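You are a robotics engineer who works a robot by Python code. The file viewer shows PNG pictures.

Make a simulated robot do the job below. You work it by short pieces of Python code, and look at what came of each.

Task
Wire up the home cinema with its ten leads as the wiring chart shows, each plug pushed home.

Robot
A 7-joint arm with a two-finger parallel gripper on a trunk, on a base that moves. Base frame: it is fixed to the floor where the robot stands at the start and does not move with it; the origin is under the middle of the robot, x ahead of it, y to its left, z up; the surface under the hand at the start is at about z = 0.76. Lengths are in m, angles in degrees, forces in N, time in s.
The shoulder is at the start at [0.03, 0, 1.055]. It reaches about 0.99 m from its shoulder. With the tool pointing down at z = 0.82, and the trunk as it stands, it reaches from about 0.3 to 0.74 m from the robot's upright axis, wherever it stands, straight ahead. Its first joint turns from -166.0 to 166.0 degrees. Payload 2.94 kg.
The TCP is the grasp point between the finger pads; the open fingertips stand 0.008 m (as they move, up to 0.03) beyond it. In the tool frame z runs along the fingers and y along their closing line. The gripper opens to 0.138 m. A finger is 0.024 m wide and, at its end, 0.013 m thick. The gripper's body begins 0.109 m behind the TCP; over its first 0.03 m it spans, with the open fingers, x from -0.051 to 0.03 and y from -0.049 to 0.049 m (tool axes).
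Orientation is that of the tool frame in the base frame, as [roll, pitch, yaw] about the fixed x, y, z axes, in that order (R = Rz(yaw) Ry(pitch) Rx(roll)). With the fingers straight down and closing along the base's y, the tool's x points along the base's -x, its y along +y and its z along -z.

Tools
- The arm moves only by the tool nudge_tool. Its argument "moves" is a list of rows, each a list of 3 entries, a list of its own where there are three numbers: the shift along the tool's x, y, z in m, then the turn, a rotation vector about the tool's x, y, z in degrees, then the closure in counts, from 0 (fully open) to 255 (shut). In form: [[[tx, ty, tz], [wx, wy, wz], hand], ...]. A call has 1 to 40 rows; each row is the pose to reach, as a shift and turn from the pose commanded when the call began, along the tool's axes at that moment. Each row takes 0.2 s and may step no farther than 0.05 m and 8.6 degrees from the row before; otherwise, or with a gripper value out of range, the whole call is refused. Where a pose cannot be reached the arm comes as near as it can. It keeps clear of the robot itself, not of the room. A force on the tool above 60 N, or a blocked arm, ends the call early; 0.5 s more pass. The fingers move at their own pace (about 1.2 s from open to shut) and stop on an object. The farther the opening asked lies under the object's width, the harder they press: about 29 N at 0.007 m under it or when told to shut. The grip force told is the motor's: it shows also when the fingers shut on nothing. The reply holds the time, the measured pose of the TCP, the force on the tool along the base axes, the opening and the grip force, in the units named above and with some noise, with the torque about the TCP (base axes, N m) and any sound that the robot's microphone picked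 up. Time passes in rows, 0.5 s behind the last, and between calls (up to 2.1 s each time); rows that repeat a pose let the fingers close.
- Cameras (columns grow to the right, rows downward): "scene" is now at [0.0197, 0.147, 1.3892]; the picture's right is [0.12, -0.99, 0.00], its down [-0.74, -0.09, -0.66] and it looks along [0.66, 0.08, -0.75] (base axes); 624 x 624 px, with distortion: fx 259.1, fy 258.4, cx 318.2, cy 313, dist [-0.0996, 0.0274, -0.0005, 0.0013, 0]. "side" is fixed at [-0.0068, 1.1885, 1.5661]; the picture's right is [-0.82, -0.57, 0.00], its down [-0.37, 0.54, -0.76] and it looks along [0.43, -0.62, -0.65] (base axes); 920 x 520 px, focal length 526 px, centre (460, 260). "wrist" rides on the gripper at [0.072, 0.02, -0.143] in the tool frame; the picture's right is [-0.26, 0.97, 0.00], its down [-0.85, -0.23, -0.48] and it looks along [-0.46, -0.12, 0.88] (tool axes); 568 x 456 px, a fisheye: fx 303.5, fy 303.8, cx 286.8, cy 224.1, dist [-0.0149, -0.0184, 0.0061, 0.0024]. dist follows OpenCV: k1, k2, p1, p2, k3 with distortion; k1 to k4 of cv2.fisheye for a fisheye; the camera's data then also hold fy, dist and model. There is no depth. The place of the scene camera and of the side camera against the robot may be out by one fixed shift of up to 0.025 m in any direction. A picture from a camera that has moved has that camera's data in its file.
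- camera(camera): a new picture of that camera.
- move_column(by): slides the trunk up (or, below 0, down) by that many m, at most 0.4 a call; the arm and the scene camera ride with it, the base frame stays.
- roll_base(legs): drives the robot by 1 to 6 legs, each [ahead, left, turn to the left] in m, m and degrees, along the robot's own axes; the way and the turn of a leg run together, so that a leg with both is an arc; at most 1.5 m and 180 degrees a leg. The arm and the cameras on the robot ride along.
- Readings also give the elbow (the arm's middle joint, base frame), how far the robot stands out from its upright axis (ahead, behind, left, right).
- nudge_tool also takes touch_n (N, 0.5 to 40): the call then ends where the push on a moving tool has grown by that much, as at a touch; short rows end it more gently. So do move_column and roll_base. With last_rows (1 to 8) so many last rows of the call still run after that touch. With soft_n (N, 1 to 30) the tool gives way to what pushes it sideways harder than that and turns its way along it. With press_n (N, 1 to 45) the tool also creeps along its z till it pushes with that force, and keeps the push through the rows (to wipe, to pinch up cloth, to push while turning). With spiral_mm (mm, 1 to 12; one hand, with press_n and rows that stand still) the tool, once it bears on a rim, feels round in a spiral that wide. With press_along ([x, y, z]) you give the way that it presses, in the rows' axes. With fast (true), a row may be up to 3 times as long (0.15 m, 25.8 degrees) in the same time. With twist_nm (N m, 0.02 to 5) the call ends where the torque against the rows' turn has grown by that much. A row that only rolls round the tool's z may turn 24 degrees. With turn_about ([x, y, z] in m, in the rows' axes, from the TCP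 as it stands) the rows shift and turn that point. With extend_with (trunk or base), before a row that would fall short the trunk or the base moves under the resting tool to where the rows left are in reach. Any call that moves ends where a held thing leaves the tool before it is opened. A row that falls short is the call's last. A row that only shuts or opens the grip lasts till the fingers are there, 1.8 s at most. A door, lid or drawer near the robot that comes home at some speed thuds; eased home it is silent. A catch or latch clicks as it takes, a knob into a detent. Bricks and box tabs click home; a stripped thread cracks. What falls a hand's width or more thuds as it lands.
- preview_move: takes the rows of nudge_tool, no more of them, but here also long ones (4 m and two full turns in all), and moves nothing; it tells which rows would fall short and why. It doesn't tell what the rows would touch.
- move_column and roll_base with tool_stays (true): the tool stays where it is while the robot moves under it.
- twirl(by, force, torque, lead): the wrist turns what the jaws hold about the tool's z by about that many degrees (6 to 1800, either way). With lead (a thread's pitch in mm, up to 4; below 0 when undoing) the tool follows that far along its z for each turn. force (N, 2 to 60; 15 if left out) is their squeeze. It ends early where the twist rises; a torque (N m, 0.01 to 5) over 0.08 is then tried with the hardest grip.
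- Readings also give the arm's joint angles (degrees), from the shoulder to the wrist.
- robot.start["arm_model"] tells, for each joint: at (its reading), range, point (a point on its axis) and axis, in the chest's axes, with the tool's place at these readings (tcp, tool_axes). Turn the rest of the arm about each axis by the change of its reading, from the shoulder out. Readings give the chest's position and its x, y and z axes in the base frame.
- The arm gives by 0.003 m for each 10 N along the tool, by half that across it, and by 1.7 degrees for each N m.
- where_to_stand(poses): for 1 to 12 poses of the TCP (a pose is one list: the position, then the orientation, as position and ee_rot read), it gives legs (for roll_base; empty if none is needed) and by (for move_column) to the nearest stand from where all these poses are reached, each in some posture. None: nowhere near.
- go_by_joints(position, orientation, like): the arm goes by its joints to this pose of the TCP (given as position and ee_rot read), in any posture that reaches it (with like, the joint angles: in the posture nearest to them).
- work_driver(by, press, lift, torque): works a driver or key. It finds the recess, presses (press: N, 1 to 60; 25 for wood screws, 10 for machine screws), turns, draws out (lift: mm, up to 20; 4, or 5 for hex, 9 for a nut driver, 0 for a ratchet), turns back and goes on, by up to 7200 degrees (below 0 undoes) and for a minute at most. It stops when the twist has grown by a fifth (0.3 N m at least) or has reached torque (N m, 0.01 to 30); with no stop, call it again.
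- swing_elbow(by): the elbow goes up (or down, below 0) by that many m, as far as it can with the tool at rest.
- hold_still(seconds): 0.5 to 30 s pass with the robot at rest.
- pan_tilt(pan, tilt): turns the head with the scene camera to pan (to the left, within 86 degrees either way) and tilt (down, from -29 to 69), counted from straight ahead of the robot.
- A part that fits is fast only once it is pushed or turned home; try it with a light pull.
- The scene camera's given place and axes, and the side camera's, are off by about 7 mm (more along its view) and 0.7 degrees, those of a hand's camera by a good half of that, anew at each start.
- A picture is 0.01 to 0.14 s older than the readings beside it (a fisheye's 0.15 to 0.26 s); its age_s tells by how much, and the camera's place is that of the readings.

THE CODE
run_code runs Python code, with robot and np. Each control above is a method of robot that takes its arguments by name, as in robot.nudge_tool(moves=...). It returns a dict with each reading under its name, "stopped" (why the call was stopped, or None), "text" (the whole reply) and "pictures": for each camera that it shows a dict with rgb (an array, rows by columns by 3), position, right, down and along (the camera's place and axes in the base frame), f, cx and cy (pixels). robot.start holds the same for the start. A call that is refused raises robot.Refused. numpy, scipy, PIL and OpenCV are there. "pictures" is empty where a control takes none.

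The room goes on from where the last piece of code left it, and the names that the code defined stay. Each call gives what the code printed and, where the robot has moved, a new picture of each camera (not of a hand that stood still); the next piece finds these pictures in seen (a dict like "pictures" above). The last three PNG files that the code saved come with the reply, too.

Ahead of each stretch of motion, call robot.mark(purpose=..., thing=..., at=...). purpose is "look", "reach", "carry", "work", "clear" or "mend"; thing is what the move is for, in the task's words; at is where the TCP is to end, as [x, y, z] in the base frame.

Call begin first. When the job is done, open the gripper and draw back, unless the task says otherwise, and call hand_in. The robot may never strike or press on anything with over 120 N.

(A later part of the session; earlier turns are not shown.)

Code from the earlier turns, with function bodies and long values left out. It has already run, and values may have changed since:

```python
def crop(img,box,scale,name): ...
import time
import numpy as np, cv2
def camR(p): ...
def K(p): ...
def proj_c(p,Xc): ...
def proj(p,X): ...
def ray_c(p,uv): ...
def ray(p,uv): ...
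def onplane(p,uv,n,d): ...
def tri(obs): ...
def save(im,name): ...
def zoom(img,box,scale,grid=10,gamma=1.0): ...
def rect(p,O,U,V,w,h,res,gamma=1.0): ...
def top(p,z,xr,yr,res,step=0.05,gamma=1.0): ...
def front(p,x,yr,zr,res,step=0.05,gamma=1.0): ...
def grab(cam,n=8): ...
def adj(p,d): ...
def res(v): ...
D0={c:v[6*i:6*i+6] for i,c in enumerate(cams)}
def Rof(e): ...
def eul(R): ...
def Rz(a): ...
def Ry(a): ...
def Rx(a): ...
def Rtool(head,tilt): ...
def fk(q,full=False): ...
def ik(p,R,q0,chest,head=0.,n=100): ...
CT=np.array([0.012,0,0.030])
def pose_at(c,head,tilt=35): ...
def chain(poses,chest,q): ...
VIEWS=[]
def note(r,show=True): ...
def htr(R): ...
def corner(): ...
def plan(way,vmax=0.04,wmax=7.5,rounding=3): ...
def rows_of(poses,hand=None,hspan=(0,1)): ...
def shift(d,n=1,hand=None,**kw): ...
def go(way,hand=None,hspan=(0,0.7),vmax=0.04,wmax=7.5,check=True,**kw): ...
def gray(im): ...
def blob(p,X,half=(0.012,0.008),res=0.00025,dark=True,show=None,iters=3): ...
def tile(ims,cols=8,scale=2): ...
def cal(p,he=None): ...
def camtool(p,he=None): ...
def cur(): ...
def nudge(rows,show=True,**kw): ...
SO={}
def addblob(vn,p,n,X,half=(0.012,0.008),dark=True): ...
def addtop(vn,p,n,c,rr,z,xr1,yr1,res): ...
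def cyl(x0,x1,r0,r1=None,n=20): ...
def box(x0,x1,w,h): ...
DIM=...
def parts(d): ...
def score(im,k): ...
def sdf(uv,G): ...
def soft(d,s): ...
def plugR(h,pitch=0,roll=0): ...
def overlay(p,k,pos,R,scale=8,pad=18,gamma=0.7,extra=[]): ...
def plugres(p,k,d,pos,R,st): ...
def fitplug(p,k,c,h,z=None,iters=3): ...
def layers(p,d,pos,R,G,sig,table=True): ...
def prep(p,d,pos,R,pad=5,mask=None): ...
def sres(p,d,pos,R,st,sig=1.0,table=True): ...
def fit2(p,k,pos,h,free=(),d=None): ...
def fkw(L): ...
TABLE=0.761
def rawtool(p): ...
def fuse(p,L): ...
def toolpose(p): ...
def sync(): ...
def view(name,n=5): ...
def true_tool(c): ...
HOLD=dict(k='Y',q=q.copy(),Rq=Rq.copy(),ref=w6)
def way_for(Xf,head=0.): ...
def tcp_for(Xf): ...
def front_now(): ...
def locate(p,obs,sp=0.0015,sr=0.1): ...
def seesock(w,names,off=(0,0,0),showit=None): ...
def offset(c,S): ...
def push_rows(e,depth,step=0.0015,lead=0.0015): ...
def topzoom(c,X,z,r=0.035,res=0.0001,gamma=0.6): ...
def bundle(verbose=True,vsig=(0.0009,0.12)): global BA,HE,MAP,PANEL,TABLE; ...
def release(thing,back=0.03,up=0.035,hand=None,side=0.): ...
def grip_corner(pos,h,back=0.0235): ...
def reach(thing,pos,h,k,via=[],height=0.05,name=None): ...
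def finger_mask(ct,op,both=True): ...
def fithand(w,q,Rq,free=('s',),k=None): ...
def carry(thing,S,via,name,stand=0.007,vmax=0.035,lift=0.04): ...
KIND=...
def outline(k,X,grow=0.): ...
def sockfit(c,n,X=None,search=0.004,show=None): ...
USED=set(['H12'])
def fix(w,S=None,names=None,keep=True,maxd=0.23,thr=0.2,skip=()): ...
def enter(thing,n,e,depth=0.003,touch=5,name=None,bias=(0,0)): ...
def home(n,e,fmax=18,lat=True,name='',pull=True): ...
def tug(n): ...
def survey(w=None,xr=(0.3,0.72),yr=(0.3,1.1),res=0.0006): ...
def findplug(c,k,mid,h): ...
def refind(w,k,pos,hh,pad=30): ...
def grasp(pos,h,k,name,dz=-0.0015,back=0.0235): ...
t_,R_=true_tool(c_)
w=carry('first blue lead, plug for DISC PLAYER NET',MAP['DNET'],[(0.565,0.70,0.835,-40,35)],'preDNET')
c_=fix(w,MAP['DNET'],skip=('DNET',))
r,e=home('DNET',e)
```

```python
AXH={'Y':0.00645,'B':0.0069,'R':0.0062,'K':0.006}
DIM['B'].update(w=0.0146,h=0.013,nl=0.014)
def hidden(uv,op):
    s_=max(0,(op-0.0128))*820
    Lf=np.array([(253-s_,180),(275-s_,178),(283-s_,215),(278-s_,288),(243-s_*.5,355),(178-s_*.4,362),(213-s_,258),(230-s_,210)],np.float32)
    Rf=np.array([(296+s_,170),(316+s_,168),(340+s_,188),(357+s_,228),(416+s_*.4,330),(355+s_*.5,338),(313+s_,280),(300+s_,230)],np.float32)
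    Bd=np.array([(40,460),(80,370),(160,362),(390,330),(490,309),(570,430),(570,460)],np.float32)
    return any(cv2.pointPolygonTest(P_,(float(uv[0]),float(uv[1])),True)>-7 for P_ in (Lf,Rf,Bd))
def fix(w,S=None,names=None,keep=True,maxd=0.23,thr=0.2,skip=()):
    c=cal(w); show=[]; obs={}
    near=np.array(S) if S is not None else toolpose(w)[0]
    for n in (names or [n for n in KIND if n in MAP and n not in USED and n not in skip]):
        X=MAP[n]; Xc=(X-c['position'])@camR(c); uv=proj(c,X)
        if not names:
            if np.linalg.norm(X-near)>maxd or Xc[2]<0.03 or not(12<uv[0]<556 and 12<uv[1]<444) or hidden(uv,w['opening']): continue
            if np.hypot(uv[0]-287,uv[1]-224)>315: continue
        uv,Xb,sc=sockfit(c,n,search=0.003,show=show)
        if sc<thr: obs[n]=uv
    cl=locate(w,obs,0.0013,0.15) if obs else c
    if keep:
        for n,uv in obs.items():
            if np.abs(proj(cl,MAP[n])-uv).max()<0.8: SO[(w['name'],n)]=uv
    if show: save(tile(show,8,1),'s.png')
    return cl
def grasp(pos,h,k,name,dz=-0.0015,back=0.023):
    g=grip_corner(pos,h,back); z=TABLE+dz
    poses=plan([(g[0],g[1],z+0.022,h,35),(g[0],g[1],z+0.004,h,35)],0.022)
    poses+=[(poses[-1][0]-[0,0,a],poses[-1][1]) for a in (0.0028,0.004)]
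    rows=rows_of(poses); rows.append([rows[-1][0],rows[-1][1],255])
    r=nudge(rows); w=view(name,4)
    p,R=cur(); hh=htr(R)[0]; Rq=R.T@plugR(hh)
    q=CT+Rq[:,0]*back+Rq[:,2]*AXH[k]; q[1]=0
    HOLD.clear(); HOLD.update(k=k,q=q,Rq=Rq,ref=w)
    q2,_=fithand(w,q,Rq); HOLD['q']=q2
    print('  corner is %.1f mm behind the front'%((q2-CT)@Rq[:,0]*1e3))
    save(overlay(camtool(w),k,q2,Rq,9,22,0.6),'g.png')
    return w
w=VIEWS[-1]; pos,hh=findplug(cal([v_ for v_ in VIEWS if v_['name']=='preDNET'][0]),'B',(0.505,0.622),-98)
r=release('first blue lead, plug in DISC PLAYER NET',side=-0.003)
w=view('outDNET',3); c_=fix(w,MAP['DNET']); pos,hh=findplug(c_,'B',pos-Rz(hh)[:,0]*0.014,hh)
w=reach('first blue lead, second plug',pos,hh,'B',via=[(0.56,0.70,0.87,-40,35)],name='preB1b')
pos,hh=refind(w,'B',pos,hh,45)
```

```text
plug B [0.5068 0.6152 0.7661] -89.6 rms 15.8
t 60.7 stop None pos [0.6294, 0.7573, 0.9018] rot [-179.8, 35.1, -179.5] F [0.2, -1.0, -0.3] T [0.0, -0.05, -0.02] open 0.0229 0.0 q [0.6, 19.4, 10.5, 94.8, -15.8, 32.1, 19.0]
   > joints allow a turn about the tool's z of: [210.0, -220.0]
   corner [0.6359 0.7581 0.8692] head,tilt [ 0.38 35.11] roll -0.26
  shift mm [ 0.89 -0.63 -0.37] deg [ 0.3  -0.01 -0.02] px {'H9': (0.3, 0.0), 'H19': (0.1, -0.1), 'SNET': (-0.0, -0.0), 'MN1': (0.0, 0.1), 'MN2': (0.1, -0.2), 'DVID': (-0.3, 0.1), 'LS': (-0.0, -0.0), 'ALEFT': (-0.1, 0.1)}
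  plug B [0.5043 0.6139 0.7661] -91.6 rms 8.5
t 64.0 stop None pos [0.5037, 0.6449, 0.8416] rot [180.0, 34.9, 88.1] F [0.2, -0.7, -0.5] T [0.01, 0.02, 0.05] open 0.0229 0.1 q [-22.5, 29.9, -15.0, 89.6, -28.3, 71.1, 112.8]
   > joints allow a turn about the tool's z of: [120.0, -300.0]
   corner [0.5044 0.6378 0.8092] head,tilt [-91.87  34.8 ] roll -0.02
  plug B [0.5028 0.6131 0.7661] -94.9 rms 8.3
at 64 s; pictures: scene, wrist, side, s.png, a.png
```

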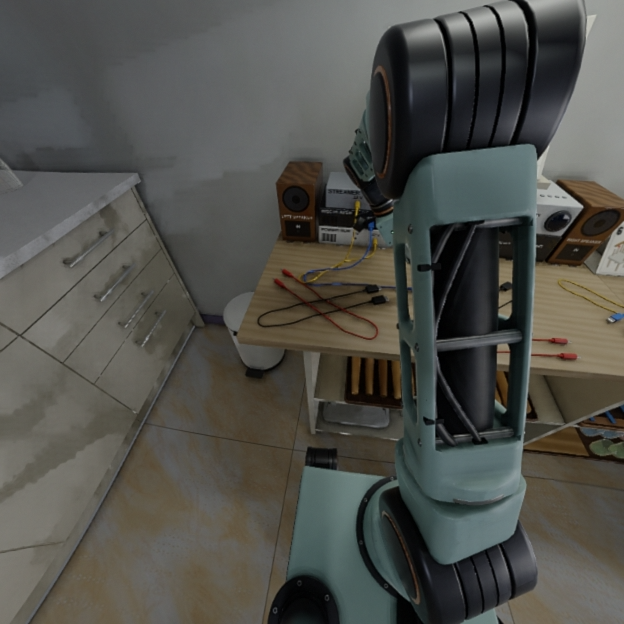

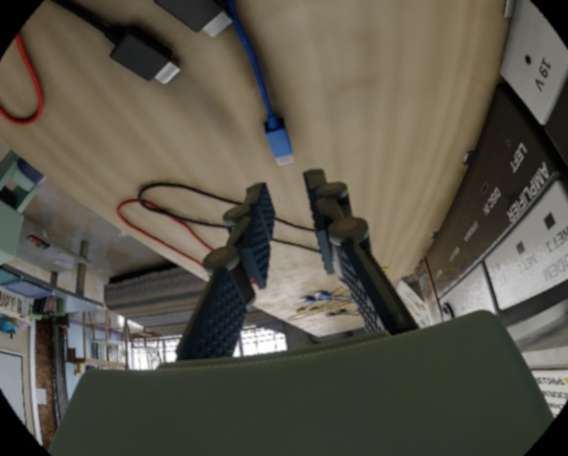

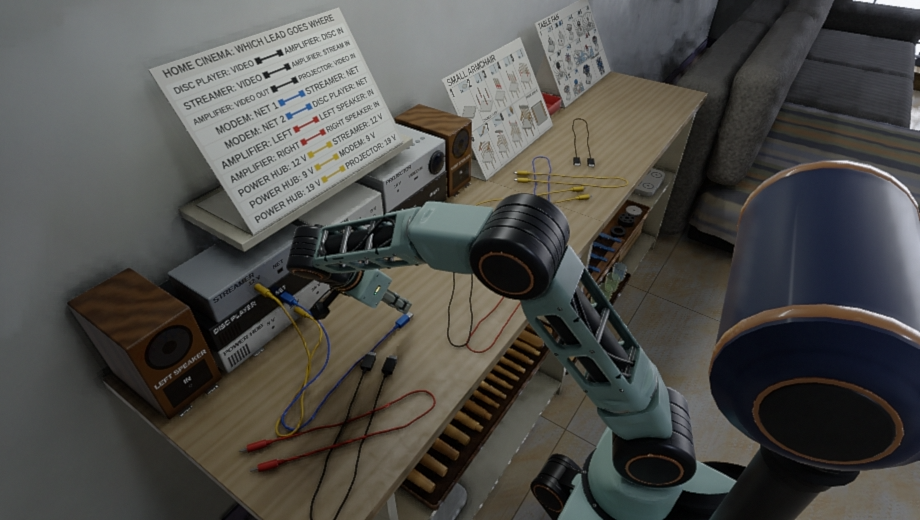

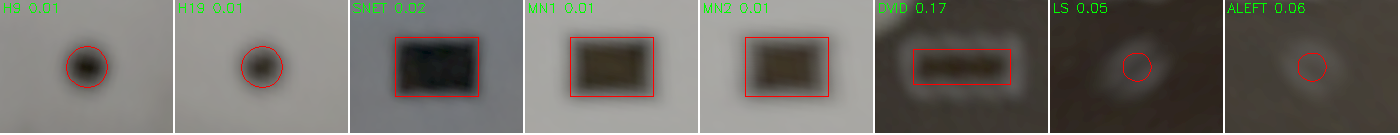

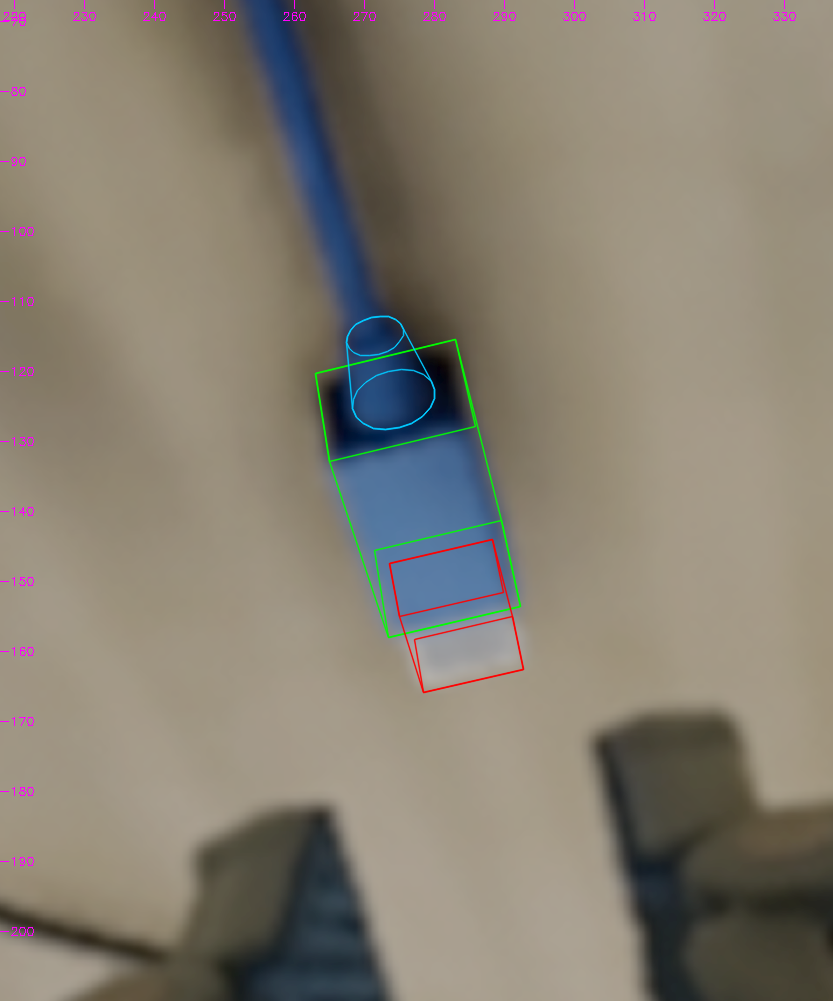

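```python
w=grasp(pos,-94,'B','gripB1b')
w=carry('first blue lead, plug for MODEM NET 2',MAP['MN2'],[(0.55,0.575,0.865,-40,35)],'preMN2')
c_=fix(w,MAP['MN2'],skip=('MN2',)); e=offset(c_,MAP['MN2'])
```

```text
t 65.8 stop None pos [0.5046, 0.6428, 0.7898] rot [-180.0, 34.9, 86.2] F [0.9, -0.6, 0.5] T [-0.01, -0.01, -0.01] open 0.0151 29.0 q [-22.4, 34.4, -15.5, 91.6, -27.8, 66.3, 116.9]
   > joints allow a turn about the tool's z of: [120.0, -310.0]
   corner [0.5042 0.6351 0.758 ] head,tilt [-93.81  34.97] roll -0.04
  in hand {'s': np.float64(-0.42)} rms 10.2
  corner is 22.6 mm behind the front
t 69.8 stop None pos [0.6429, 0.5438, 0.8995] rot [-179.7, 34.8, -179.8] F [0.2, 0.2, 0.0] T [-0.04, 0.01, 0.0] open 0.0151 28.7 q [24.4, 24.3, 10.4, 87.6, 7.7, 34.9, -20.9]
   > joints allow a turn about the tool's z of: [220.0, -200.0]
   corner [0.6505 0.5431 0.8677] head,tilt [-0.05 34.86] roll -0.37
  nose-socket mm [-6.4   0.22  0.39] plug roll,pitch(down+),yaw [-0.33  0.11 -0.05]
  shift mm [-1.99 -0.08  0.97] deg [-0.06  0.08 -0.17] px {'H19': (0.1, -0.3), 'P19': (-0.1, 0.1), 'SNET': (-0.3, -0.0), 'MN1': (-0.1, 0.2), 'SVID': (0.1, 0.1), 'DVID': (-0.3, -0.1), 'ASTR': (1.7, -0.2), 'PVID': (-0.1, 0.1), 'ALEFT': (0.1, 0.1)}
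  nose-socket mm [-8.6  -0.53  1.11] plug roll,pitch(down+),yaw [-0.39  0.19 -0.22]
at 70 s; pictures: scene, wrist, side, f.png, g.png, s.png
```

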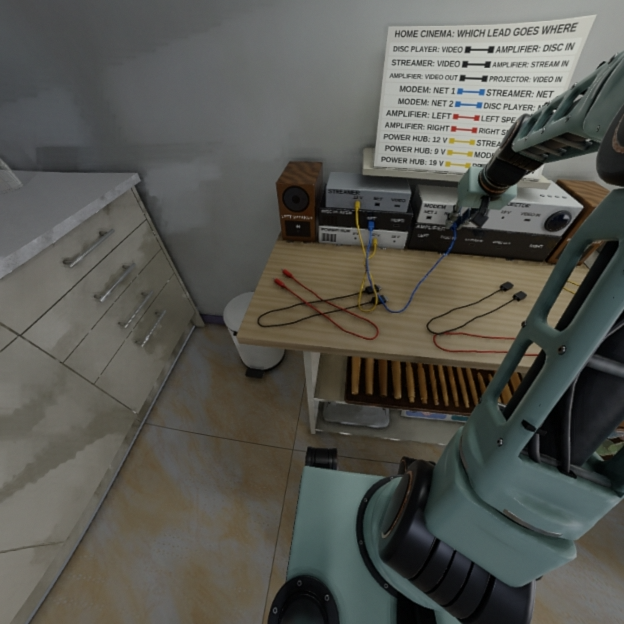

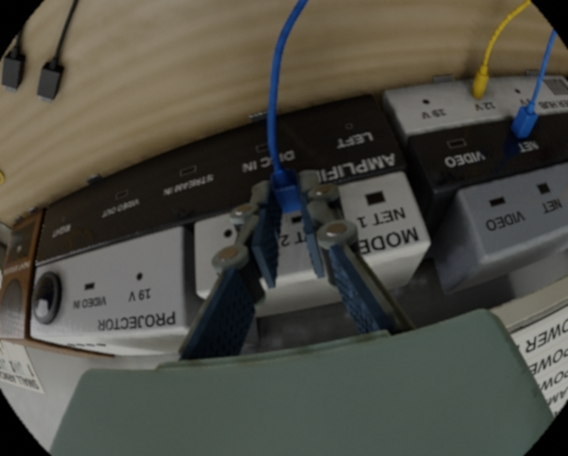

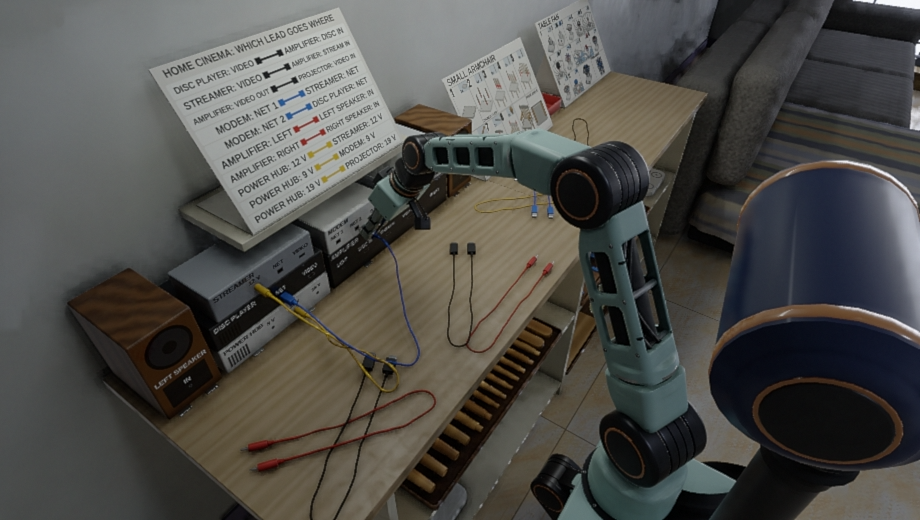

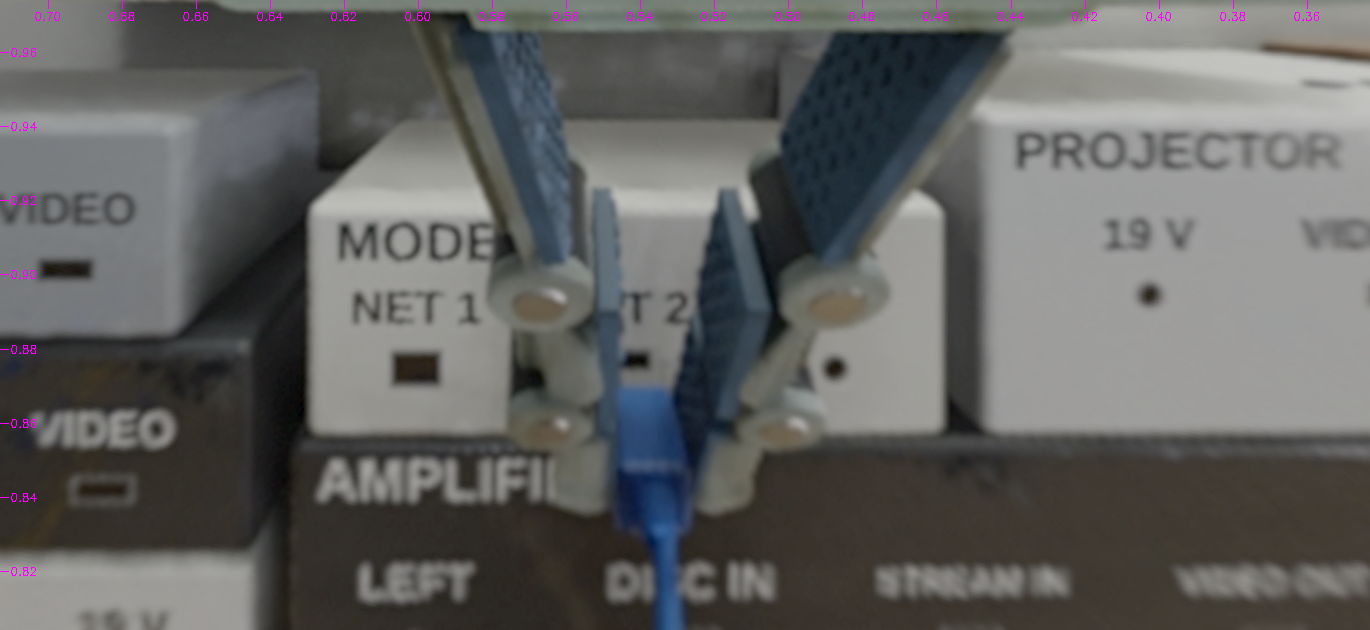

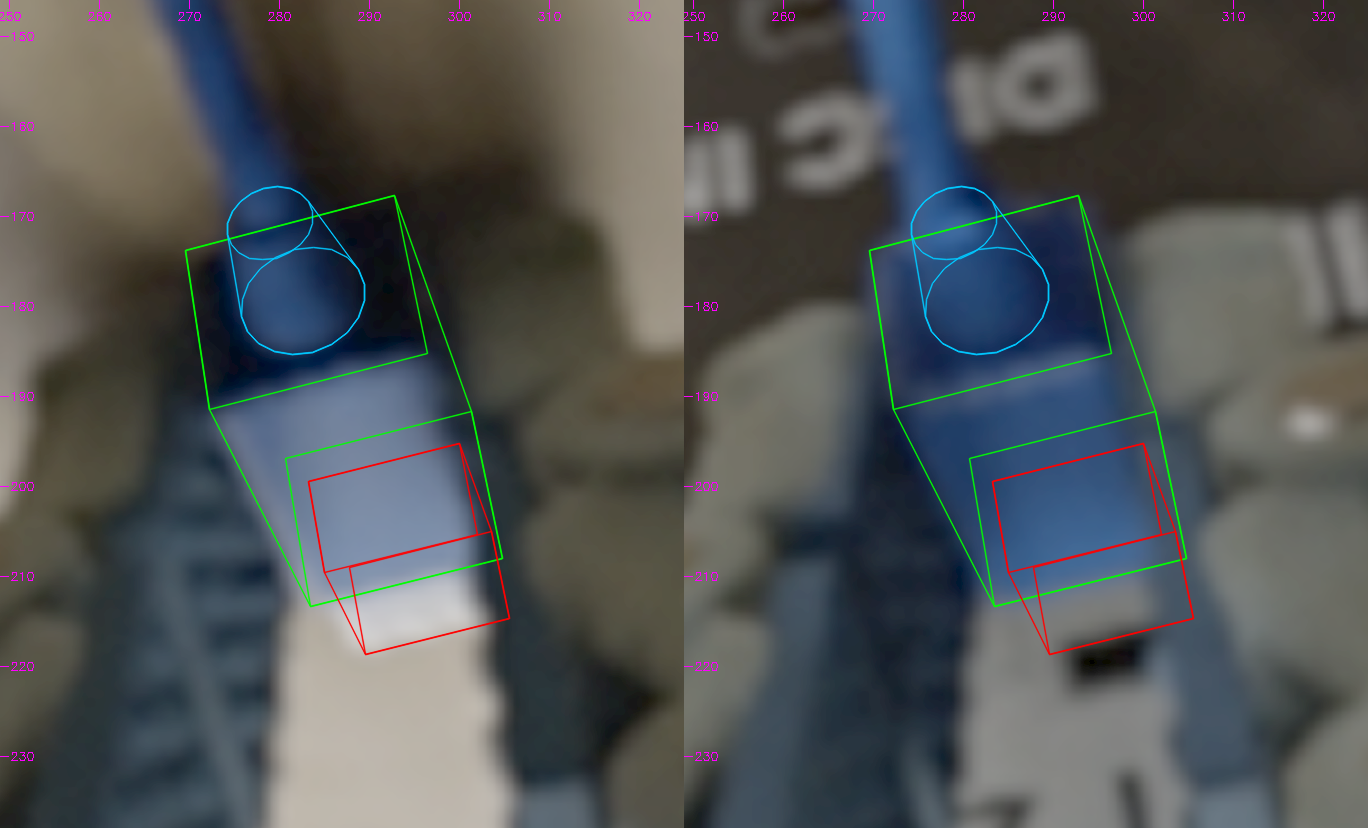

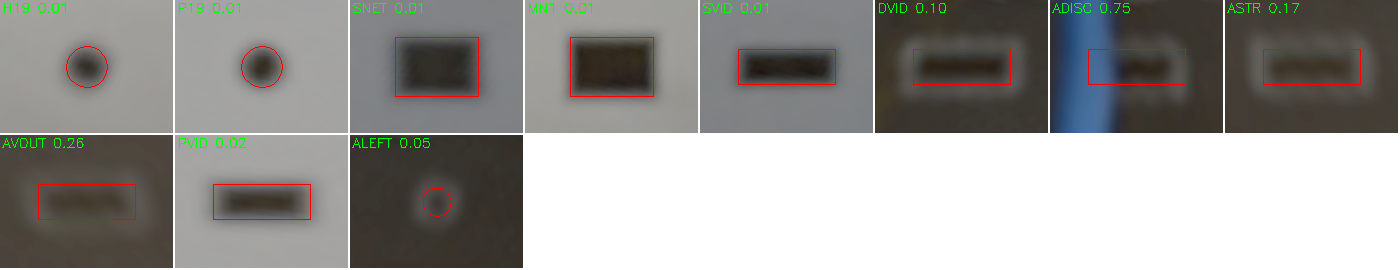

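```python
for k in [('preH12','ASTR'),('preH12','ADISC'),('preH12','M9'),('preH12','MN2')]: SO.pop(k,None)
for n in ['ASTR','AVOUT','M9','ARIGHT']:
    uv,Xb,sc=sockfit(c_,n); print(n,Xb,sc)
    if sc<0.3 and n!='ARIGHT': SO[('preMN2',n)]=uv
wB=[v_ for v_ in VIEWS if v_['name']=='preDNET'][0]
for nm_ in ('preDNET','preB1a','preB1b'):
    wB=[v_ for v_ in VIEWS if v_['name']==nm_][0]; cB=fix(wB,[PANEL,0.6,0.82],maxd=0.12,keep=False); uv,Xb,sc=sockfit(cB,'ADISC'); print(nm_,Xb,sc)
    if nm_=='preDNET': SO[(nm_,'ADISC')]=uv
t=time.time(); bundle(False); print(time.time()-t); print({n:MAP[n] for n in ('MN2','ADISC','ASTR','AVOUT','LS','ALEFT','M9','P19')})
c_=fix(w,MAP['MN2'],skip=('MN2',)); e=offset(c_,MAP['MN2'])
def insert(thing,n,e,depth=0.004,touch=7):
    r,e=enter(thing,n,e,depth=depth,touch=touch)
    if r['stopped'] is None and e[0]>0.001 and np.abs(e[1:]).max()<0.0012: return home(n,e)
    print('NOT CLEARLY IN'); return r,e
r,e=insert('push the blue plug home in MODEM NET 2','MN2',e,0.005)
```

```text
ASTR [0.6933 0.4478 0.7992] 0.16461383833549384
AVOUT [0.6935 0.3645 0.799 ] 0.2446612614816156
M9 [0.6934 0.4858 0.8742] 0.012100237636192642
ARIGHT [0.6935 0.2598 0.7997] 0.08584022832671748
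  shift mm [-0.7  -1.24 -0.54] deg [-0.08  0.08  0.04] px {'H19': (0.0, -0.1), 'MN1': (0.0, 0.1), 'MN2': (0.0, -0.1), 'DVID': (-0.1, -0.0), 'ALEFT': (0.0, 0.1)}
preDNET [0.6933 0.5254 0.7991] 0.3186317544487306
  shift mm [-0.04  1.31  1.11] deg [ 0.07 -0.1   0.11] px {'H19': (0.0, -0.1), 'MN1': (-0.0, 0.2), 'MN2': (-0.0, -0.1), 'DVID': (-0.1, 0.0), 'ALEFT': (0.1, 0.0)}
preB1a [0.6933 0.5257 0.7993] 0.37920521993254386
  shift mm [-0.32  1.94  0.16] deg [-0.01 -0.01  0.54] px {'H19': (-0.1, -0.1), 'MN1': (-0.1, 0.2), 'MN2': (0.1, -0.1), 'ALEFT': (0.2, -0.0)}
preB1b [0.6933 0.5249 0.799 ] 0.34704374163328694
HE [ 0.2412 -0.5245 -5.1498] [ 0.3026 -0.2323  0.3594] sd [0.3397 0.2993 0.5585] [0.0714 0.0723 0.0684]
tips,table,panel [0.0079 0.0293 0.7597 0.6932] [0.0005 0.0008 0.0007 0.0005] rms 0.4616795358438108 stands [-0.0013 -0.0002 -0.0001  0.      0.     -0.    ]
Q [-0.012 -0.     0.04 ] ex 0.0008835236230960147 seat [ 0.3323 -0.0795  0.0962] grip h 5.9213553677940345 corner h 0.41362231899344515
18.487541913986206
{'MN2': array([0.6933, 0.5432, 0.8744]), 'ADISC': array([0.6932, 0.5256, 0.7993]), 'ASTR': array([0.6932, 0.4482, 0.7995]), 'AVOUT': array([0.6932, 0.3654, 0.7995]), 'LS': array([0.6931, 0.9827, 0.7988]), 'ALEFT': array([0.6935, 0.6005, 0.7991]), 'M9': array([0.6933, 0.4861, 0.8744]), 'P19': array([0.6933, 0.4   , 0.8944])}
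  shift mm [-1.77 -0.35  0.93] deg [-0.02  0.06 -0.06] px {'H19': (-0.0, -0.2), 'P19': (-0.0, 0.0), 'SNET': (-0.1, 0.0), 'MN1': (0.0, 0.1), 'SVID': (0.0, 0.1), 'DVID': (-0.0, -0.1), 'ASTR': (0.1, 0.0), 'PVID': (-0.1, 0.0), 'ALEFT': (0.1, -0.0)}
  nose-socket mm [-8.17 -0.69  0.8 ] plug roll,pitch(down+),yaw [-0.34  0.17 -0.11]
t 71.7 stop None pos [0.6552, 0.5446, 0.8978] rot [-179.6, 34.7, -179.9] F [-3.1, 0.8, -0.3] T [0.03, 0.09, 0.03] open 0.0151 29.0 q [23.3, 26.2, 9.9, 84.9, 7.0, 35.8, -19.9]
   > joints allow a turn about the tool's z of: [220.0, -190.0]
   corner [0.6619 0.5448 0.8661] head,tilt [-0.07 34.7 ] roll -0.34
  shift mm [-1.41 -0.53  0.76] deg [-0.09 -0.05 -0.14] px {'H19': (-0.0, -0.1), 'P19': (-0.0, -0.0), 'SNET': (-0.0, -0.0), 'MN1': (0.0, 0.1), 'SVID': (-0.0, -0.0), 'DVID': (0.0, -0.0), 'PVID': (-0.1, 0.0), 'ALEFT': (0.1, 0.2)}
  nose-socket mm [ 3.82  0.49 -0.71] plug roll,pitch(down+),yaw [-0.39  0.23 -0.21]
t 74.3 stop stopped in row 9: the force on the tool changed by as much as was asked; the commanded pose now lies on the row's line, as far along as the tool got pos [0.6639, 0.5439, 0.8986] rot [180.0, 34.2, -179.9] F [-5.7, -0.1, 0.7] T [-0.01, 0.06, 0.02] open 0.0151 29.1 q [22.9, 27.9, 9.7, 81.9, 6.7, 37.5, -19.5]
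   > joints allow a turn about the tool's z of: [220.0, -190.0]
   > heard: snap
   > stopped in row 9: the force on the tool changed by as much as was asked; the commanded pose now lies on the row's line, as far along as the tool got
   corner [0.6712 0.5438 0.8669] head,tilt [ 0.1  34.27] roll -0.04
  shift mm [ 0.02 -0.5   0.33] deg [-0.04  0.01 -0.02] px {'H19': (-0.0, -0.1), 'M9': (-0.0, 0.0), 'P19': (-0.0, -0.0), 'SNET': (-0.1, -0.0), 'MN1': (0.0, 0.1), 'SVID': (-0.1, 0.1), 'DVID': (0.1, -0.1), 'ASTR': (0.1, 0.0), 'AVOUT': (0.0, 0.1), 'PVID': (-0.1, -0.0), 'ALEFT': (0.1, 0.0)}
  nose-socket mm [14.49  0.05 -0.76] plug roll,pitch(down+),yaw [-0.04  0.71  0.07]
t 75.0 stop None pos [0.6635, 0.5441, 0.8981] rot [-179.6, 35.0, -179.5] F [5.8, 0.3, -0.7] T [0.0, -0.1, -0.01] open 0.0151 29.2 q [23.0, 27.2, 9.8, 83.3, 6.8, 35.8, -19.9]
   > joints allow a turn about the tool's z of: [220.0, -190.0]
   corner [0.6713 0.5434 0.8666] head,tilt [ 0.19 35.11] roll -0.46
  shift mm [ 0.29 -0.15  0.61] deg [-0.03  0.13 -0.07] px {'H19': (0.0, -0.2), 'M9': (0.0, 0.0), 'P19': (-0.0, 0.0), 'SNET': (-0.1, 0.0), 'MN1': (0.0, 0.1), 'SVID': (-0.1, 0.1), 'DVID': (0.1, -0.1), 'ASTR': (0.1, -0.0), 'PVID': (-0.1, -0.0), 'ALEFT': (-0.0, 0.0)}
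  nose-socket mm [14.49  0.02 -0.68] plug roll,pitch(down+),yaw [-0.45 -0.01  0.12]
at 75 s; pictures: scene, wrist, side, g.png, s.png
```

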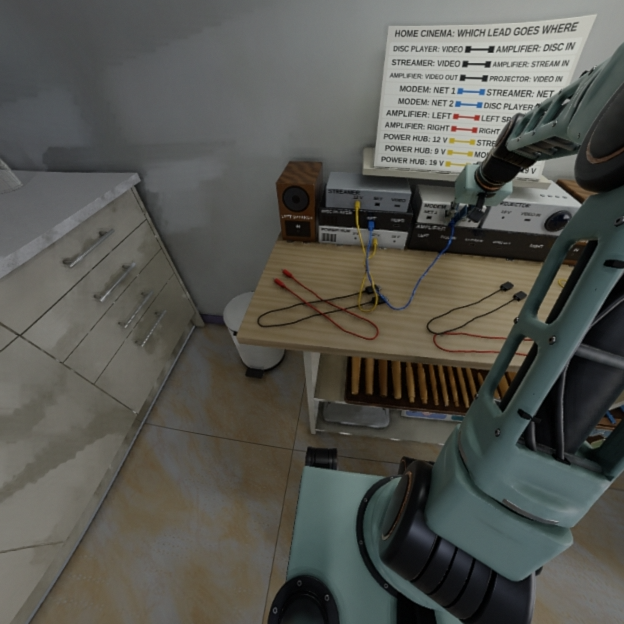

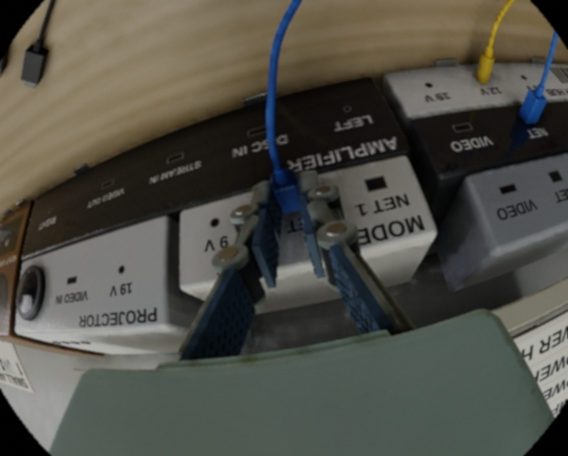

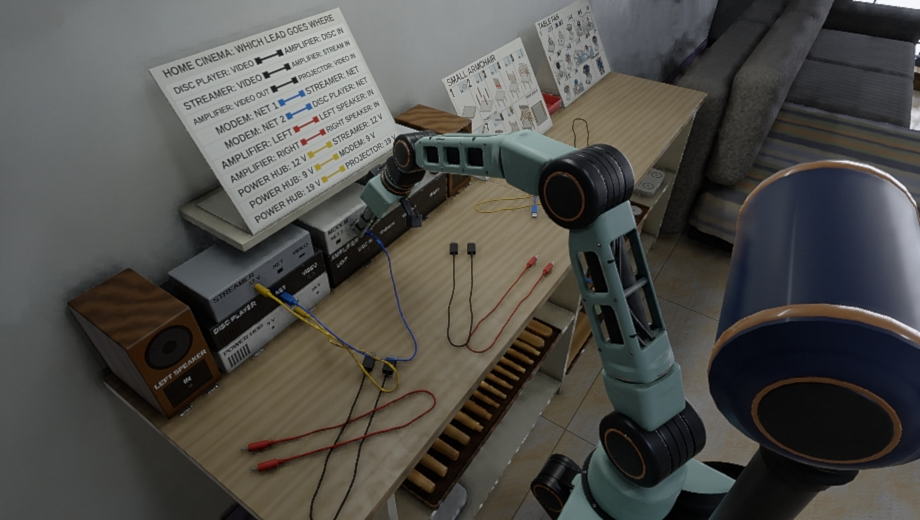

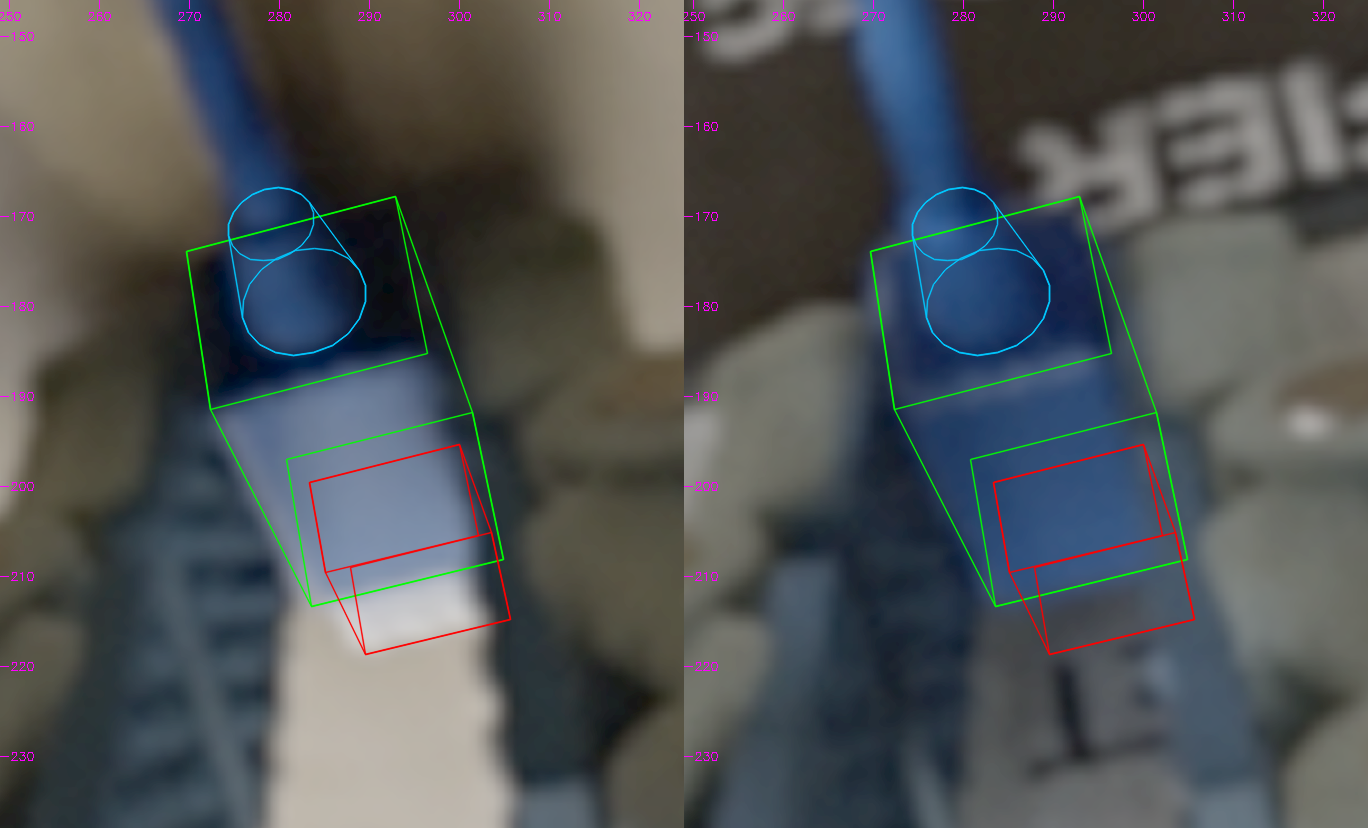

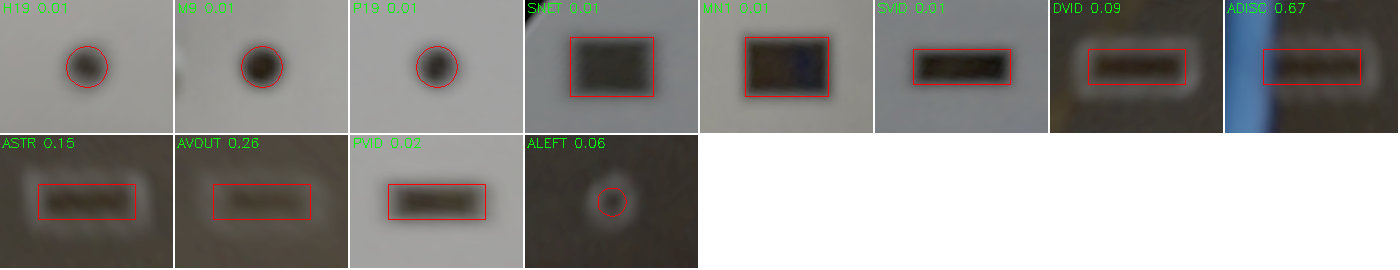

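```python
AXH.update(Y=0.0066,B=0.0073,R=0.0064,K=0.0063)
r=release('first blue lead, plug in MODEM NET 2')
w=view('outMN2',3); c_=fix(w,MAP['MN2'])
sd=adj(grab('side',4),D0['side'])
save(top(sd,TABLE+0.004,(0.3,0.72),(0.3,1.1),0.0006,0.05,0.7),'a.png')
save(zoom(sd['rgb'],(320,320,440,420),10,10,0.7),'b.png')
```

```text
t 77.1 stop None pos [0.6307, 0.5428, 0.9341] rot [-180.0, 35.1, -179.8] F [0.5, 0.6, -0.2] T [-0.01, 0.0, -0.03] open 0.0229 0.1 q [25.5, 21.1, 10.8, 86.7, 8.8, 39.0, -21.6]
   > joints allow a turn about the tool's z of: [210.0, -190.0]
   corner [0.6384 0.5434 0.9022] head,tilt [ 0.2  35.08] roll 0.02
  shift mm [ 0.24 -0.65 -0.38] deg [-0.09  0.02 -0.1 ] px {'H19': (-0.1, -0.0), 'P19': (0.0, 0.0), 'SNET': (-0.0, -0.0), 'MN1': (-0.0, 0.1), 'SVID': (-0.1, 0.0), 'DVID': (0.1, -0.1), 'PVID': (-0.1, -0.0), 'ALEFT': (0.2, 0.0)}
at 77 s; pictures: scene, wrist, side, s.png, a.png, b.png
```

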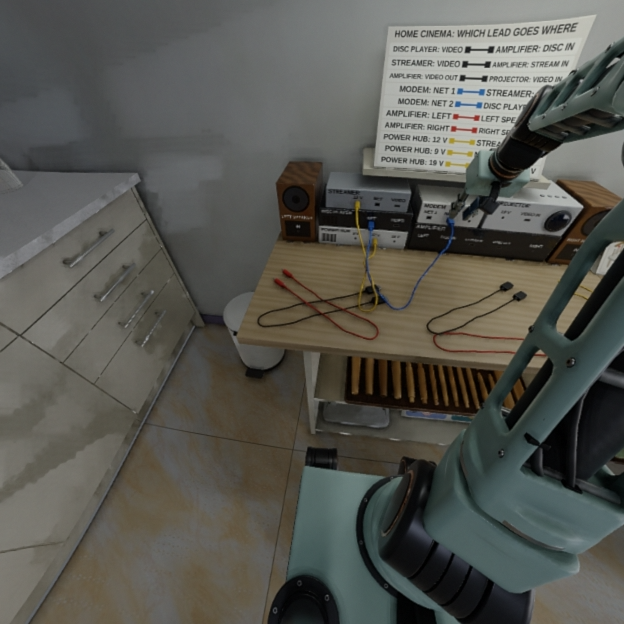

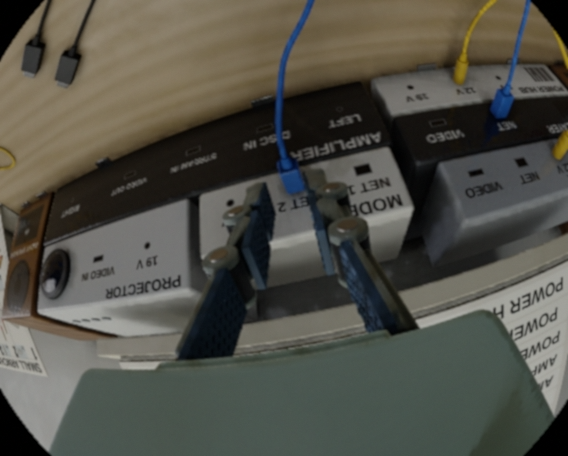

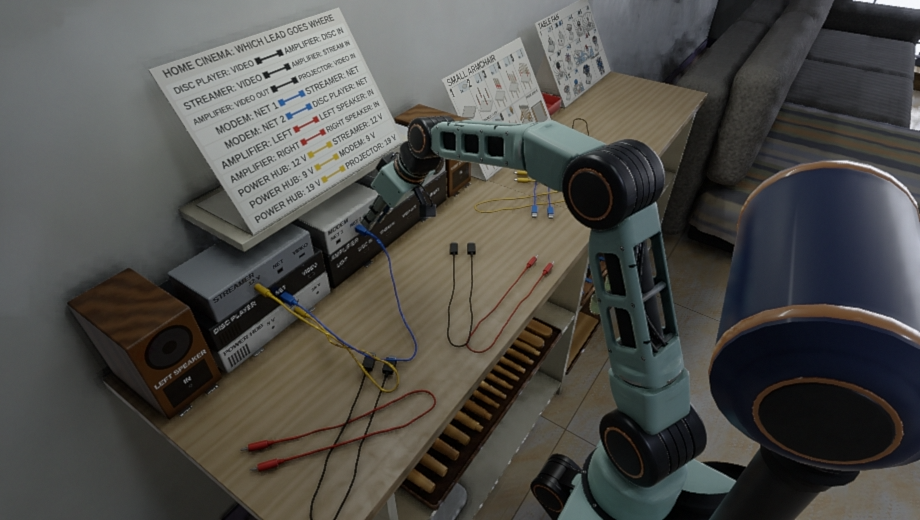

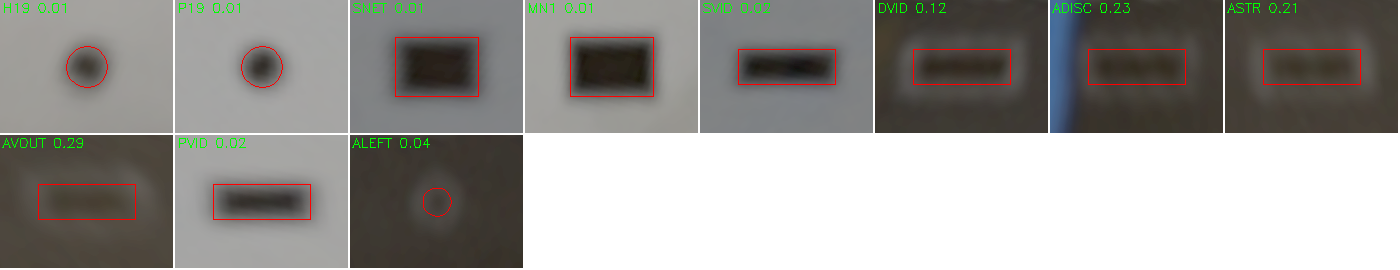

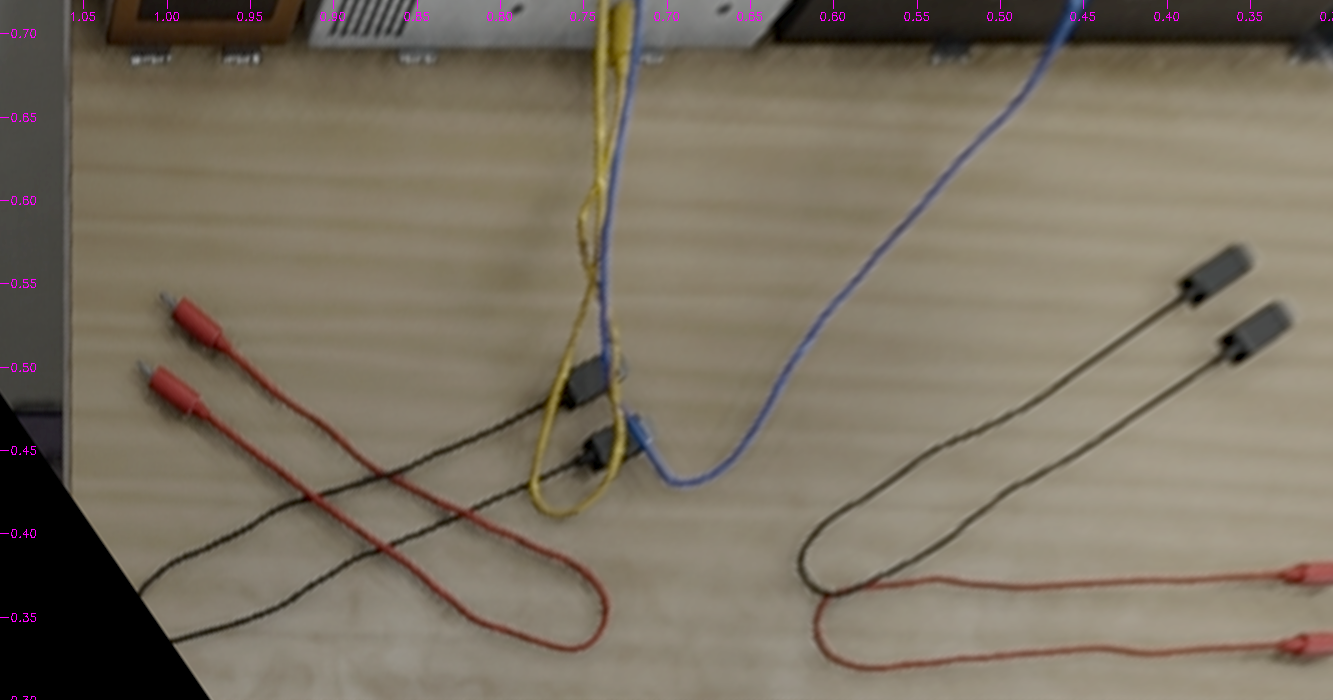

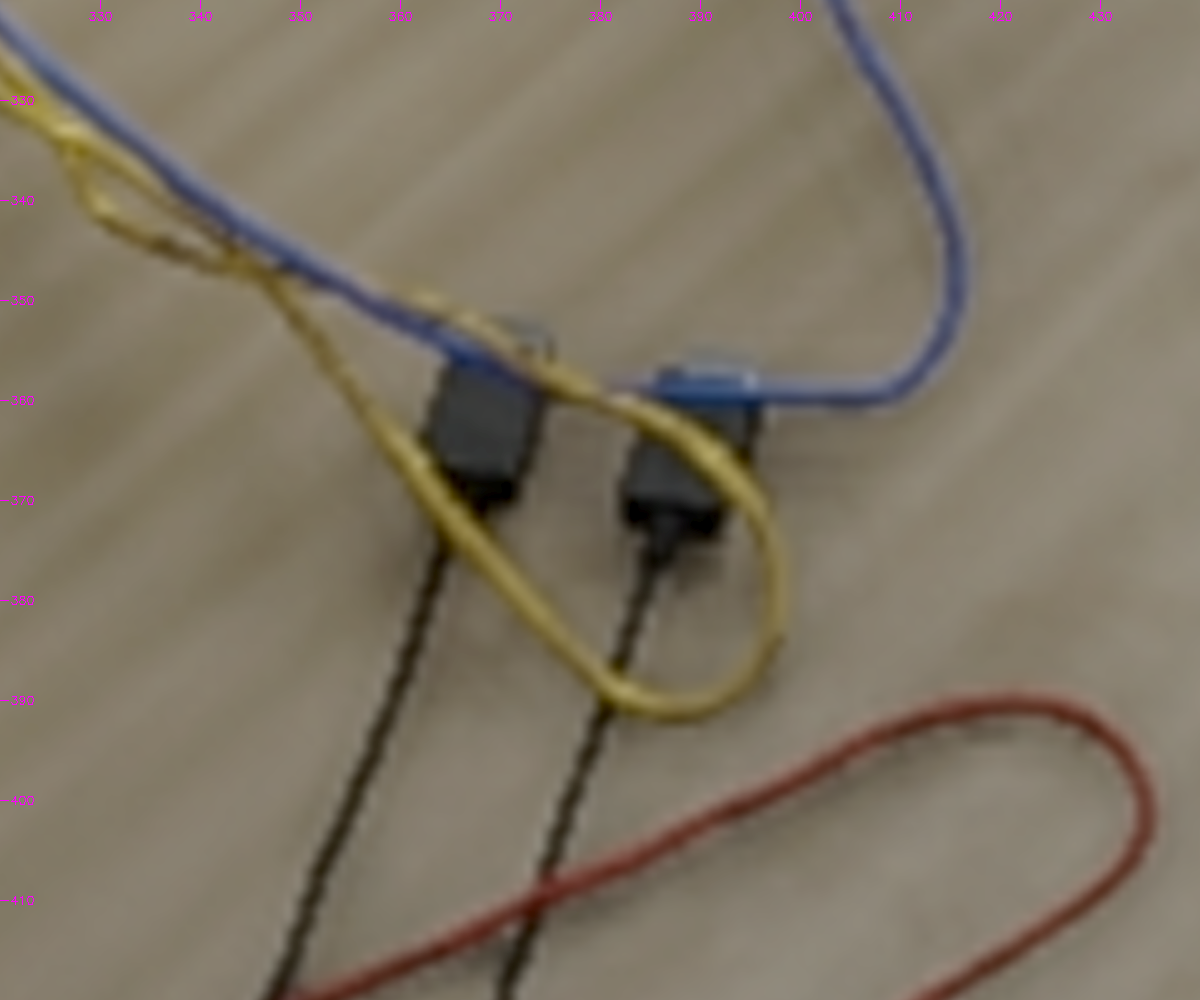

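```python
DIM['R'].update(L=0.030,w=0.012,h=0.012)
pos=MAP['pR1a']+Rz(55)[:,0]*0.015; hh=55
w=reach('first red lead, first plug',pos,hh,'R',via=[(0.56,0.62,0.93,5,35),(0.51,0.86,0.89,38,35)],name='preR1a')
pos,hh=refind(w,'R',pos,hh,45)
c_=cal(w); p2,h2,e_,dd=fit2(c_,'R',pos,hh,['L','w','nl']); print(p2,h2,e_,dd)
c2=fix(w,MAP['LS'],keep=False,maxd=0.2)
```

```text
t 80.8 stop None pos [0.5197, 0.9755, 0.8436] rot [179.6, 35.0, -125.6] F [-0.6, 0.2, 0.3] T [0.0, 0.03, 0.01] open 0.0263 0.1 q [5.2, 22.4, 30.3, 103.7, 17.1, 28.2, -47.1]
   > joints allow a turn about the tool's z of: [250.0, -190.0]
   corner [0.5245 0.9811 0.8122] head,tilt [54.73 35.04] roll 0.33
  plug R [0.5333 0.9934 0.7657] 48.2 rms 5.2
[0.5333 0.9934 0.7657] 48.215567400158925 5.173197688952276 {'L': np.float64(0.030511371774796667), 'w': np.float64(0.012101445231996907), 'h': np.float64(0.012101445231996907), 'nl': np.float64(0.011751778020156678), 'nw': 0.0035, 'nh': 0.0035, 'round': 1, 'bl': 0.009}
  shift mm [-0.18  0.18 -0.22] deg [-0.    0.02  0.02] px {'LS': (0.0, -0.0)}
at 81 s; pictures: scene, wrist, side, a.png, s.png
```

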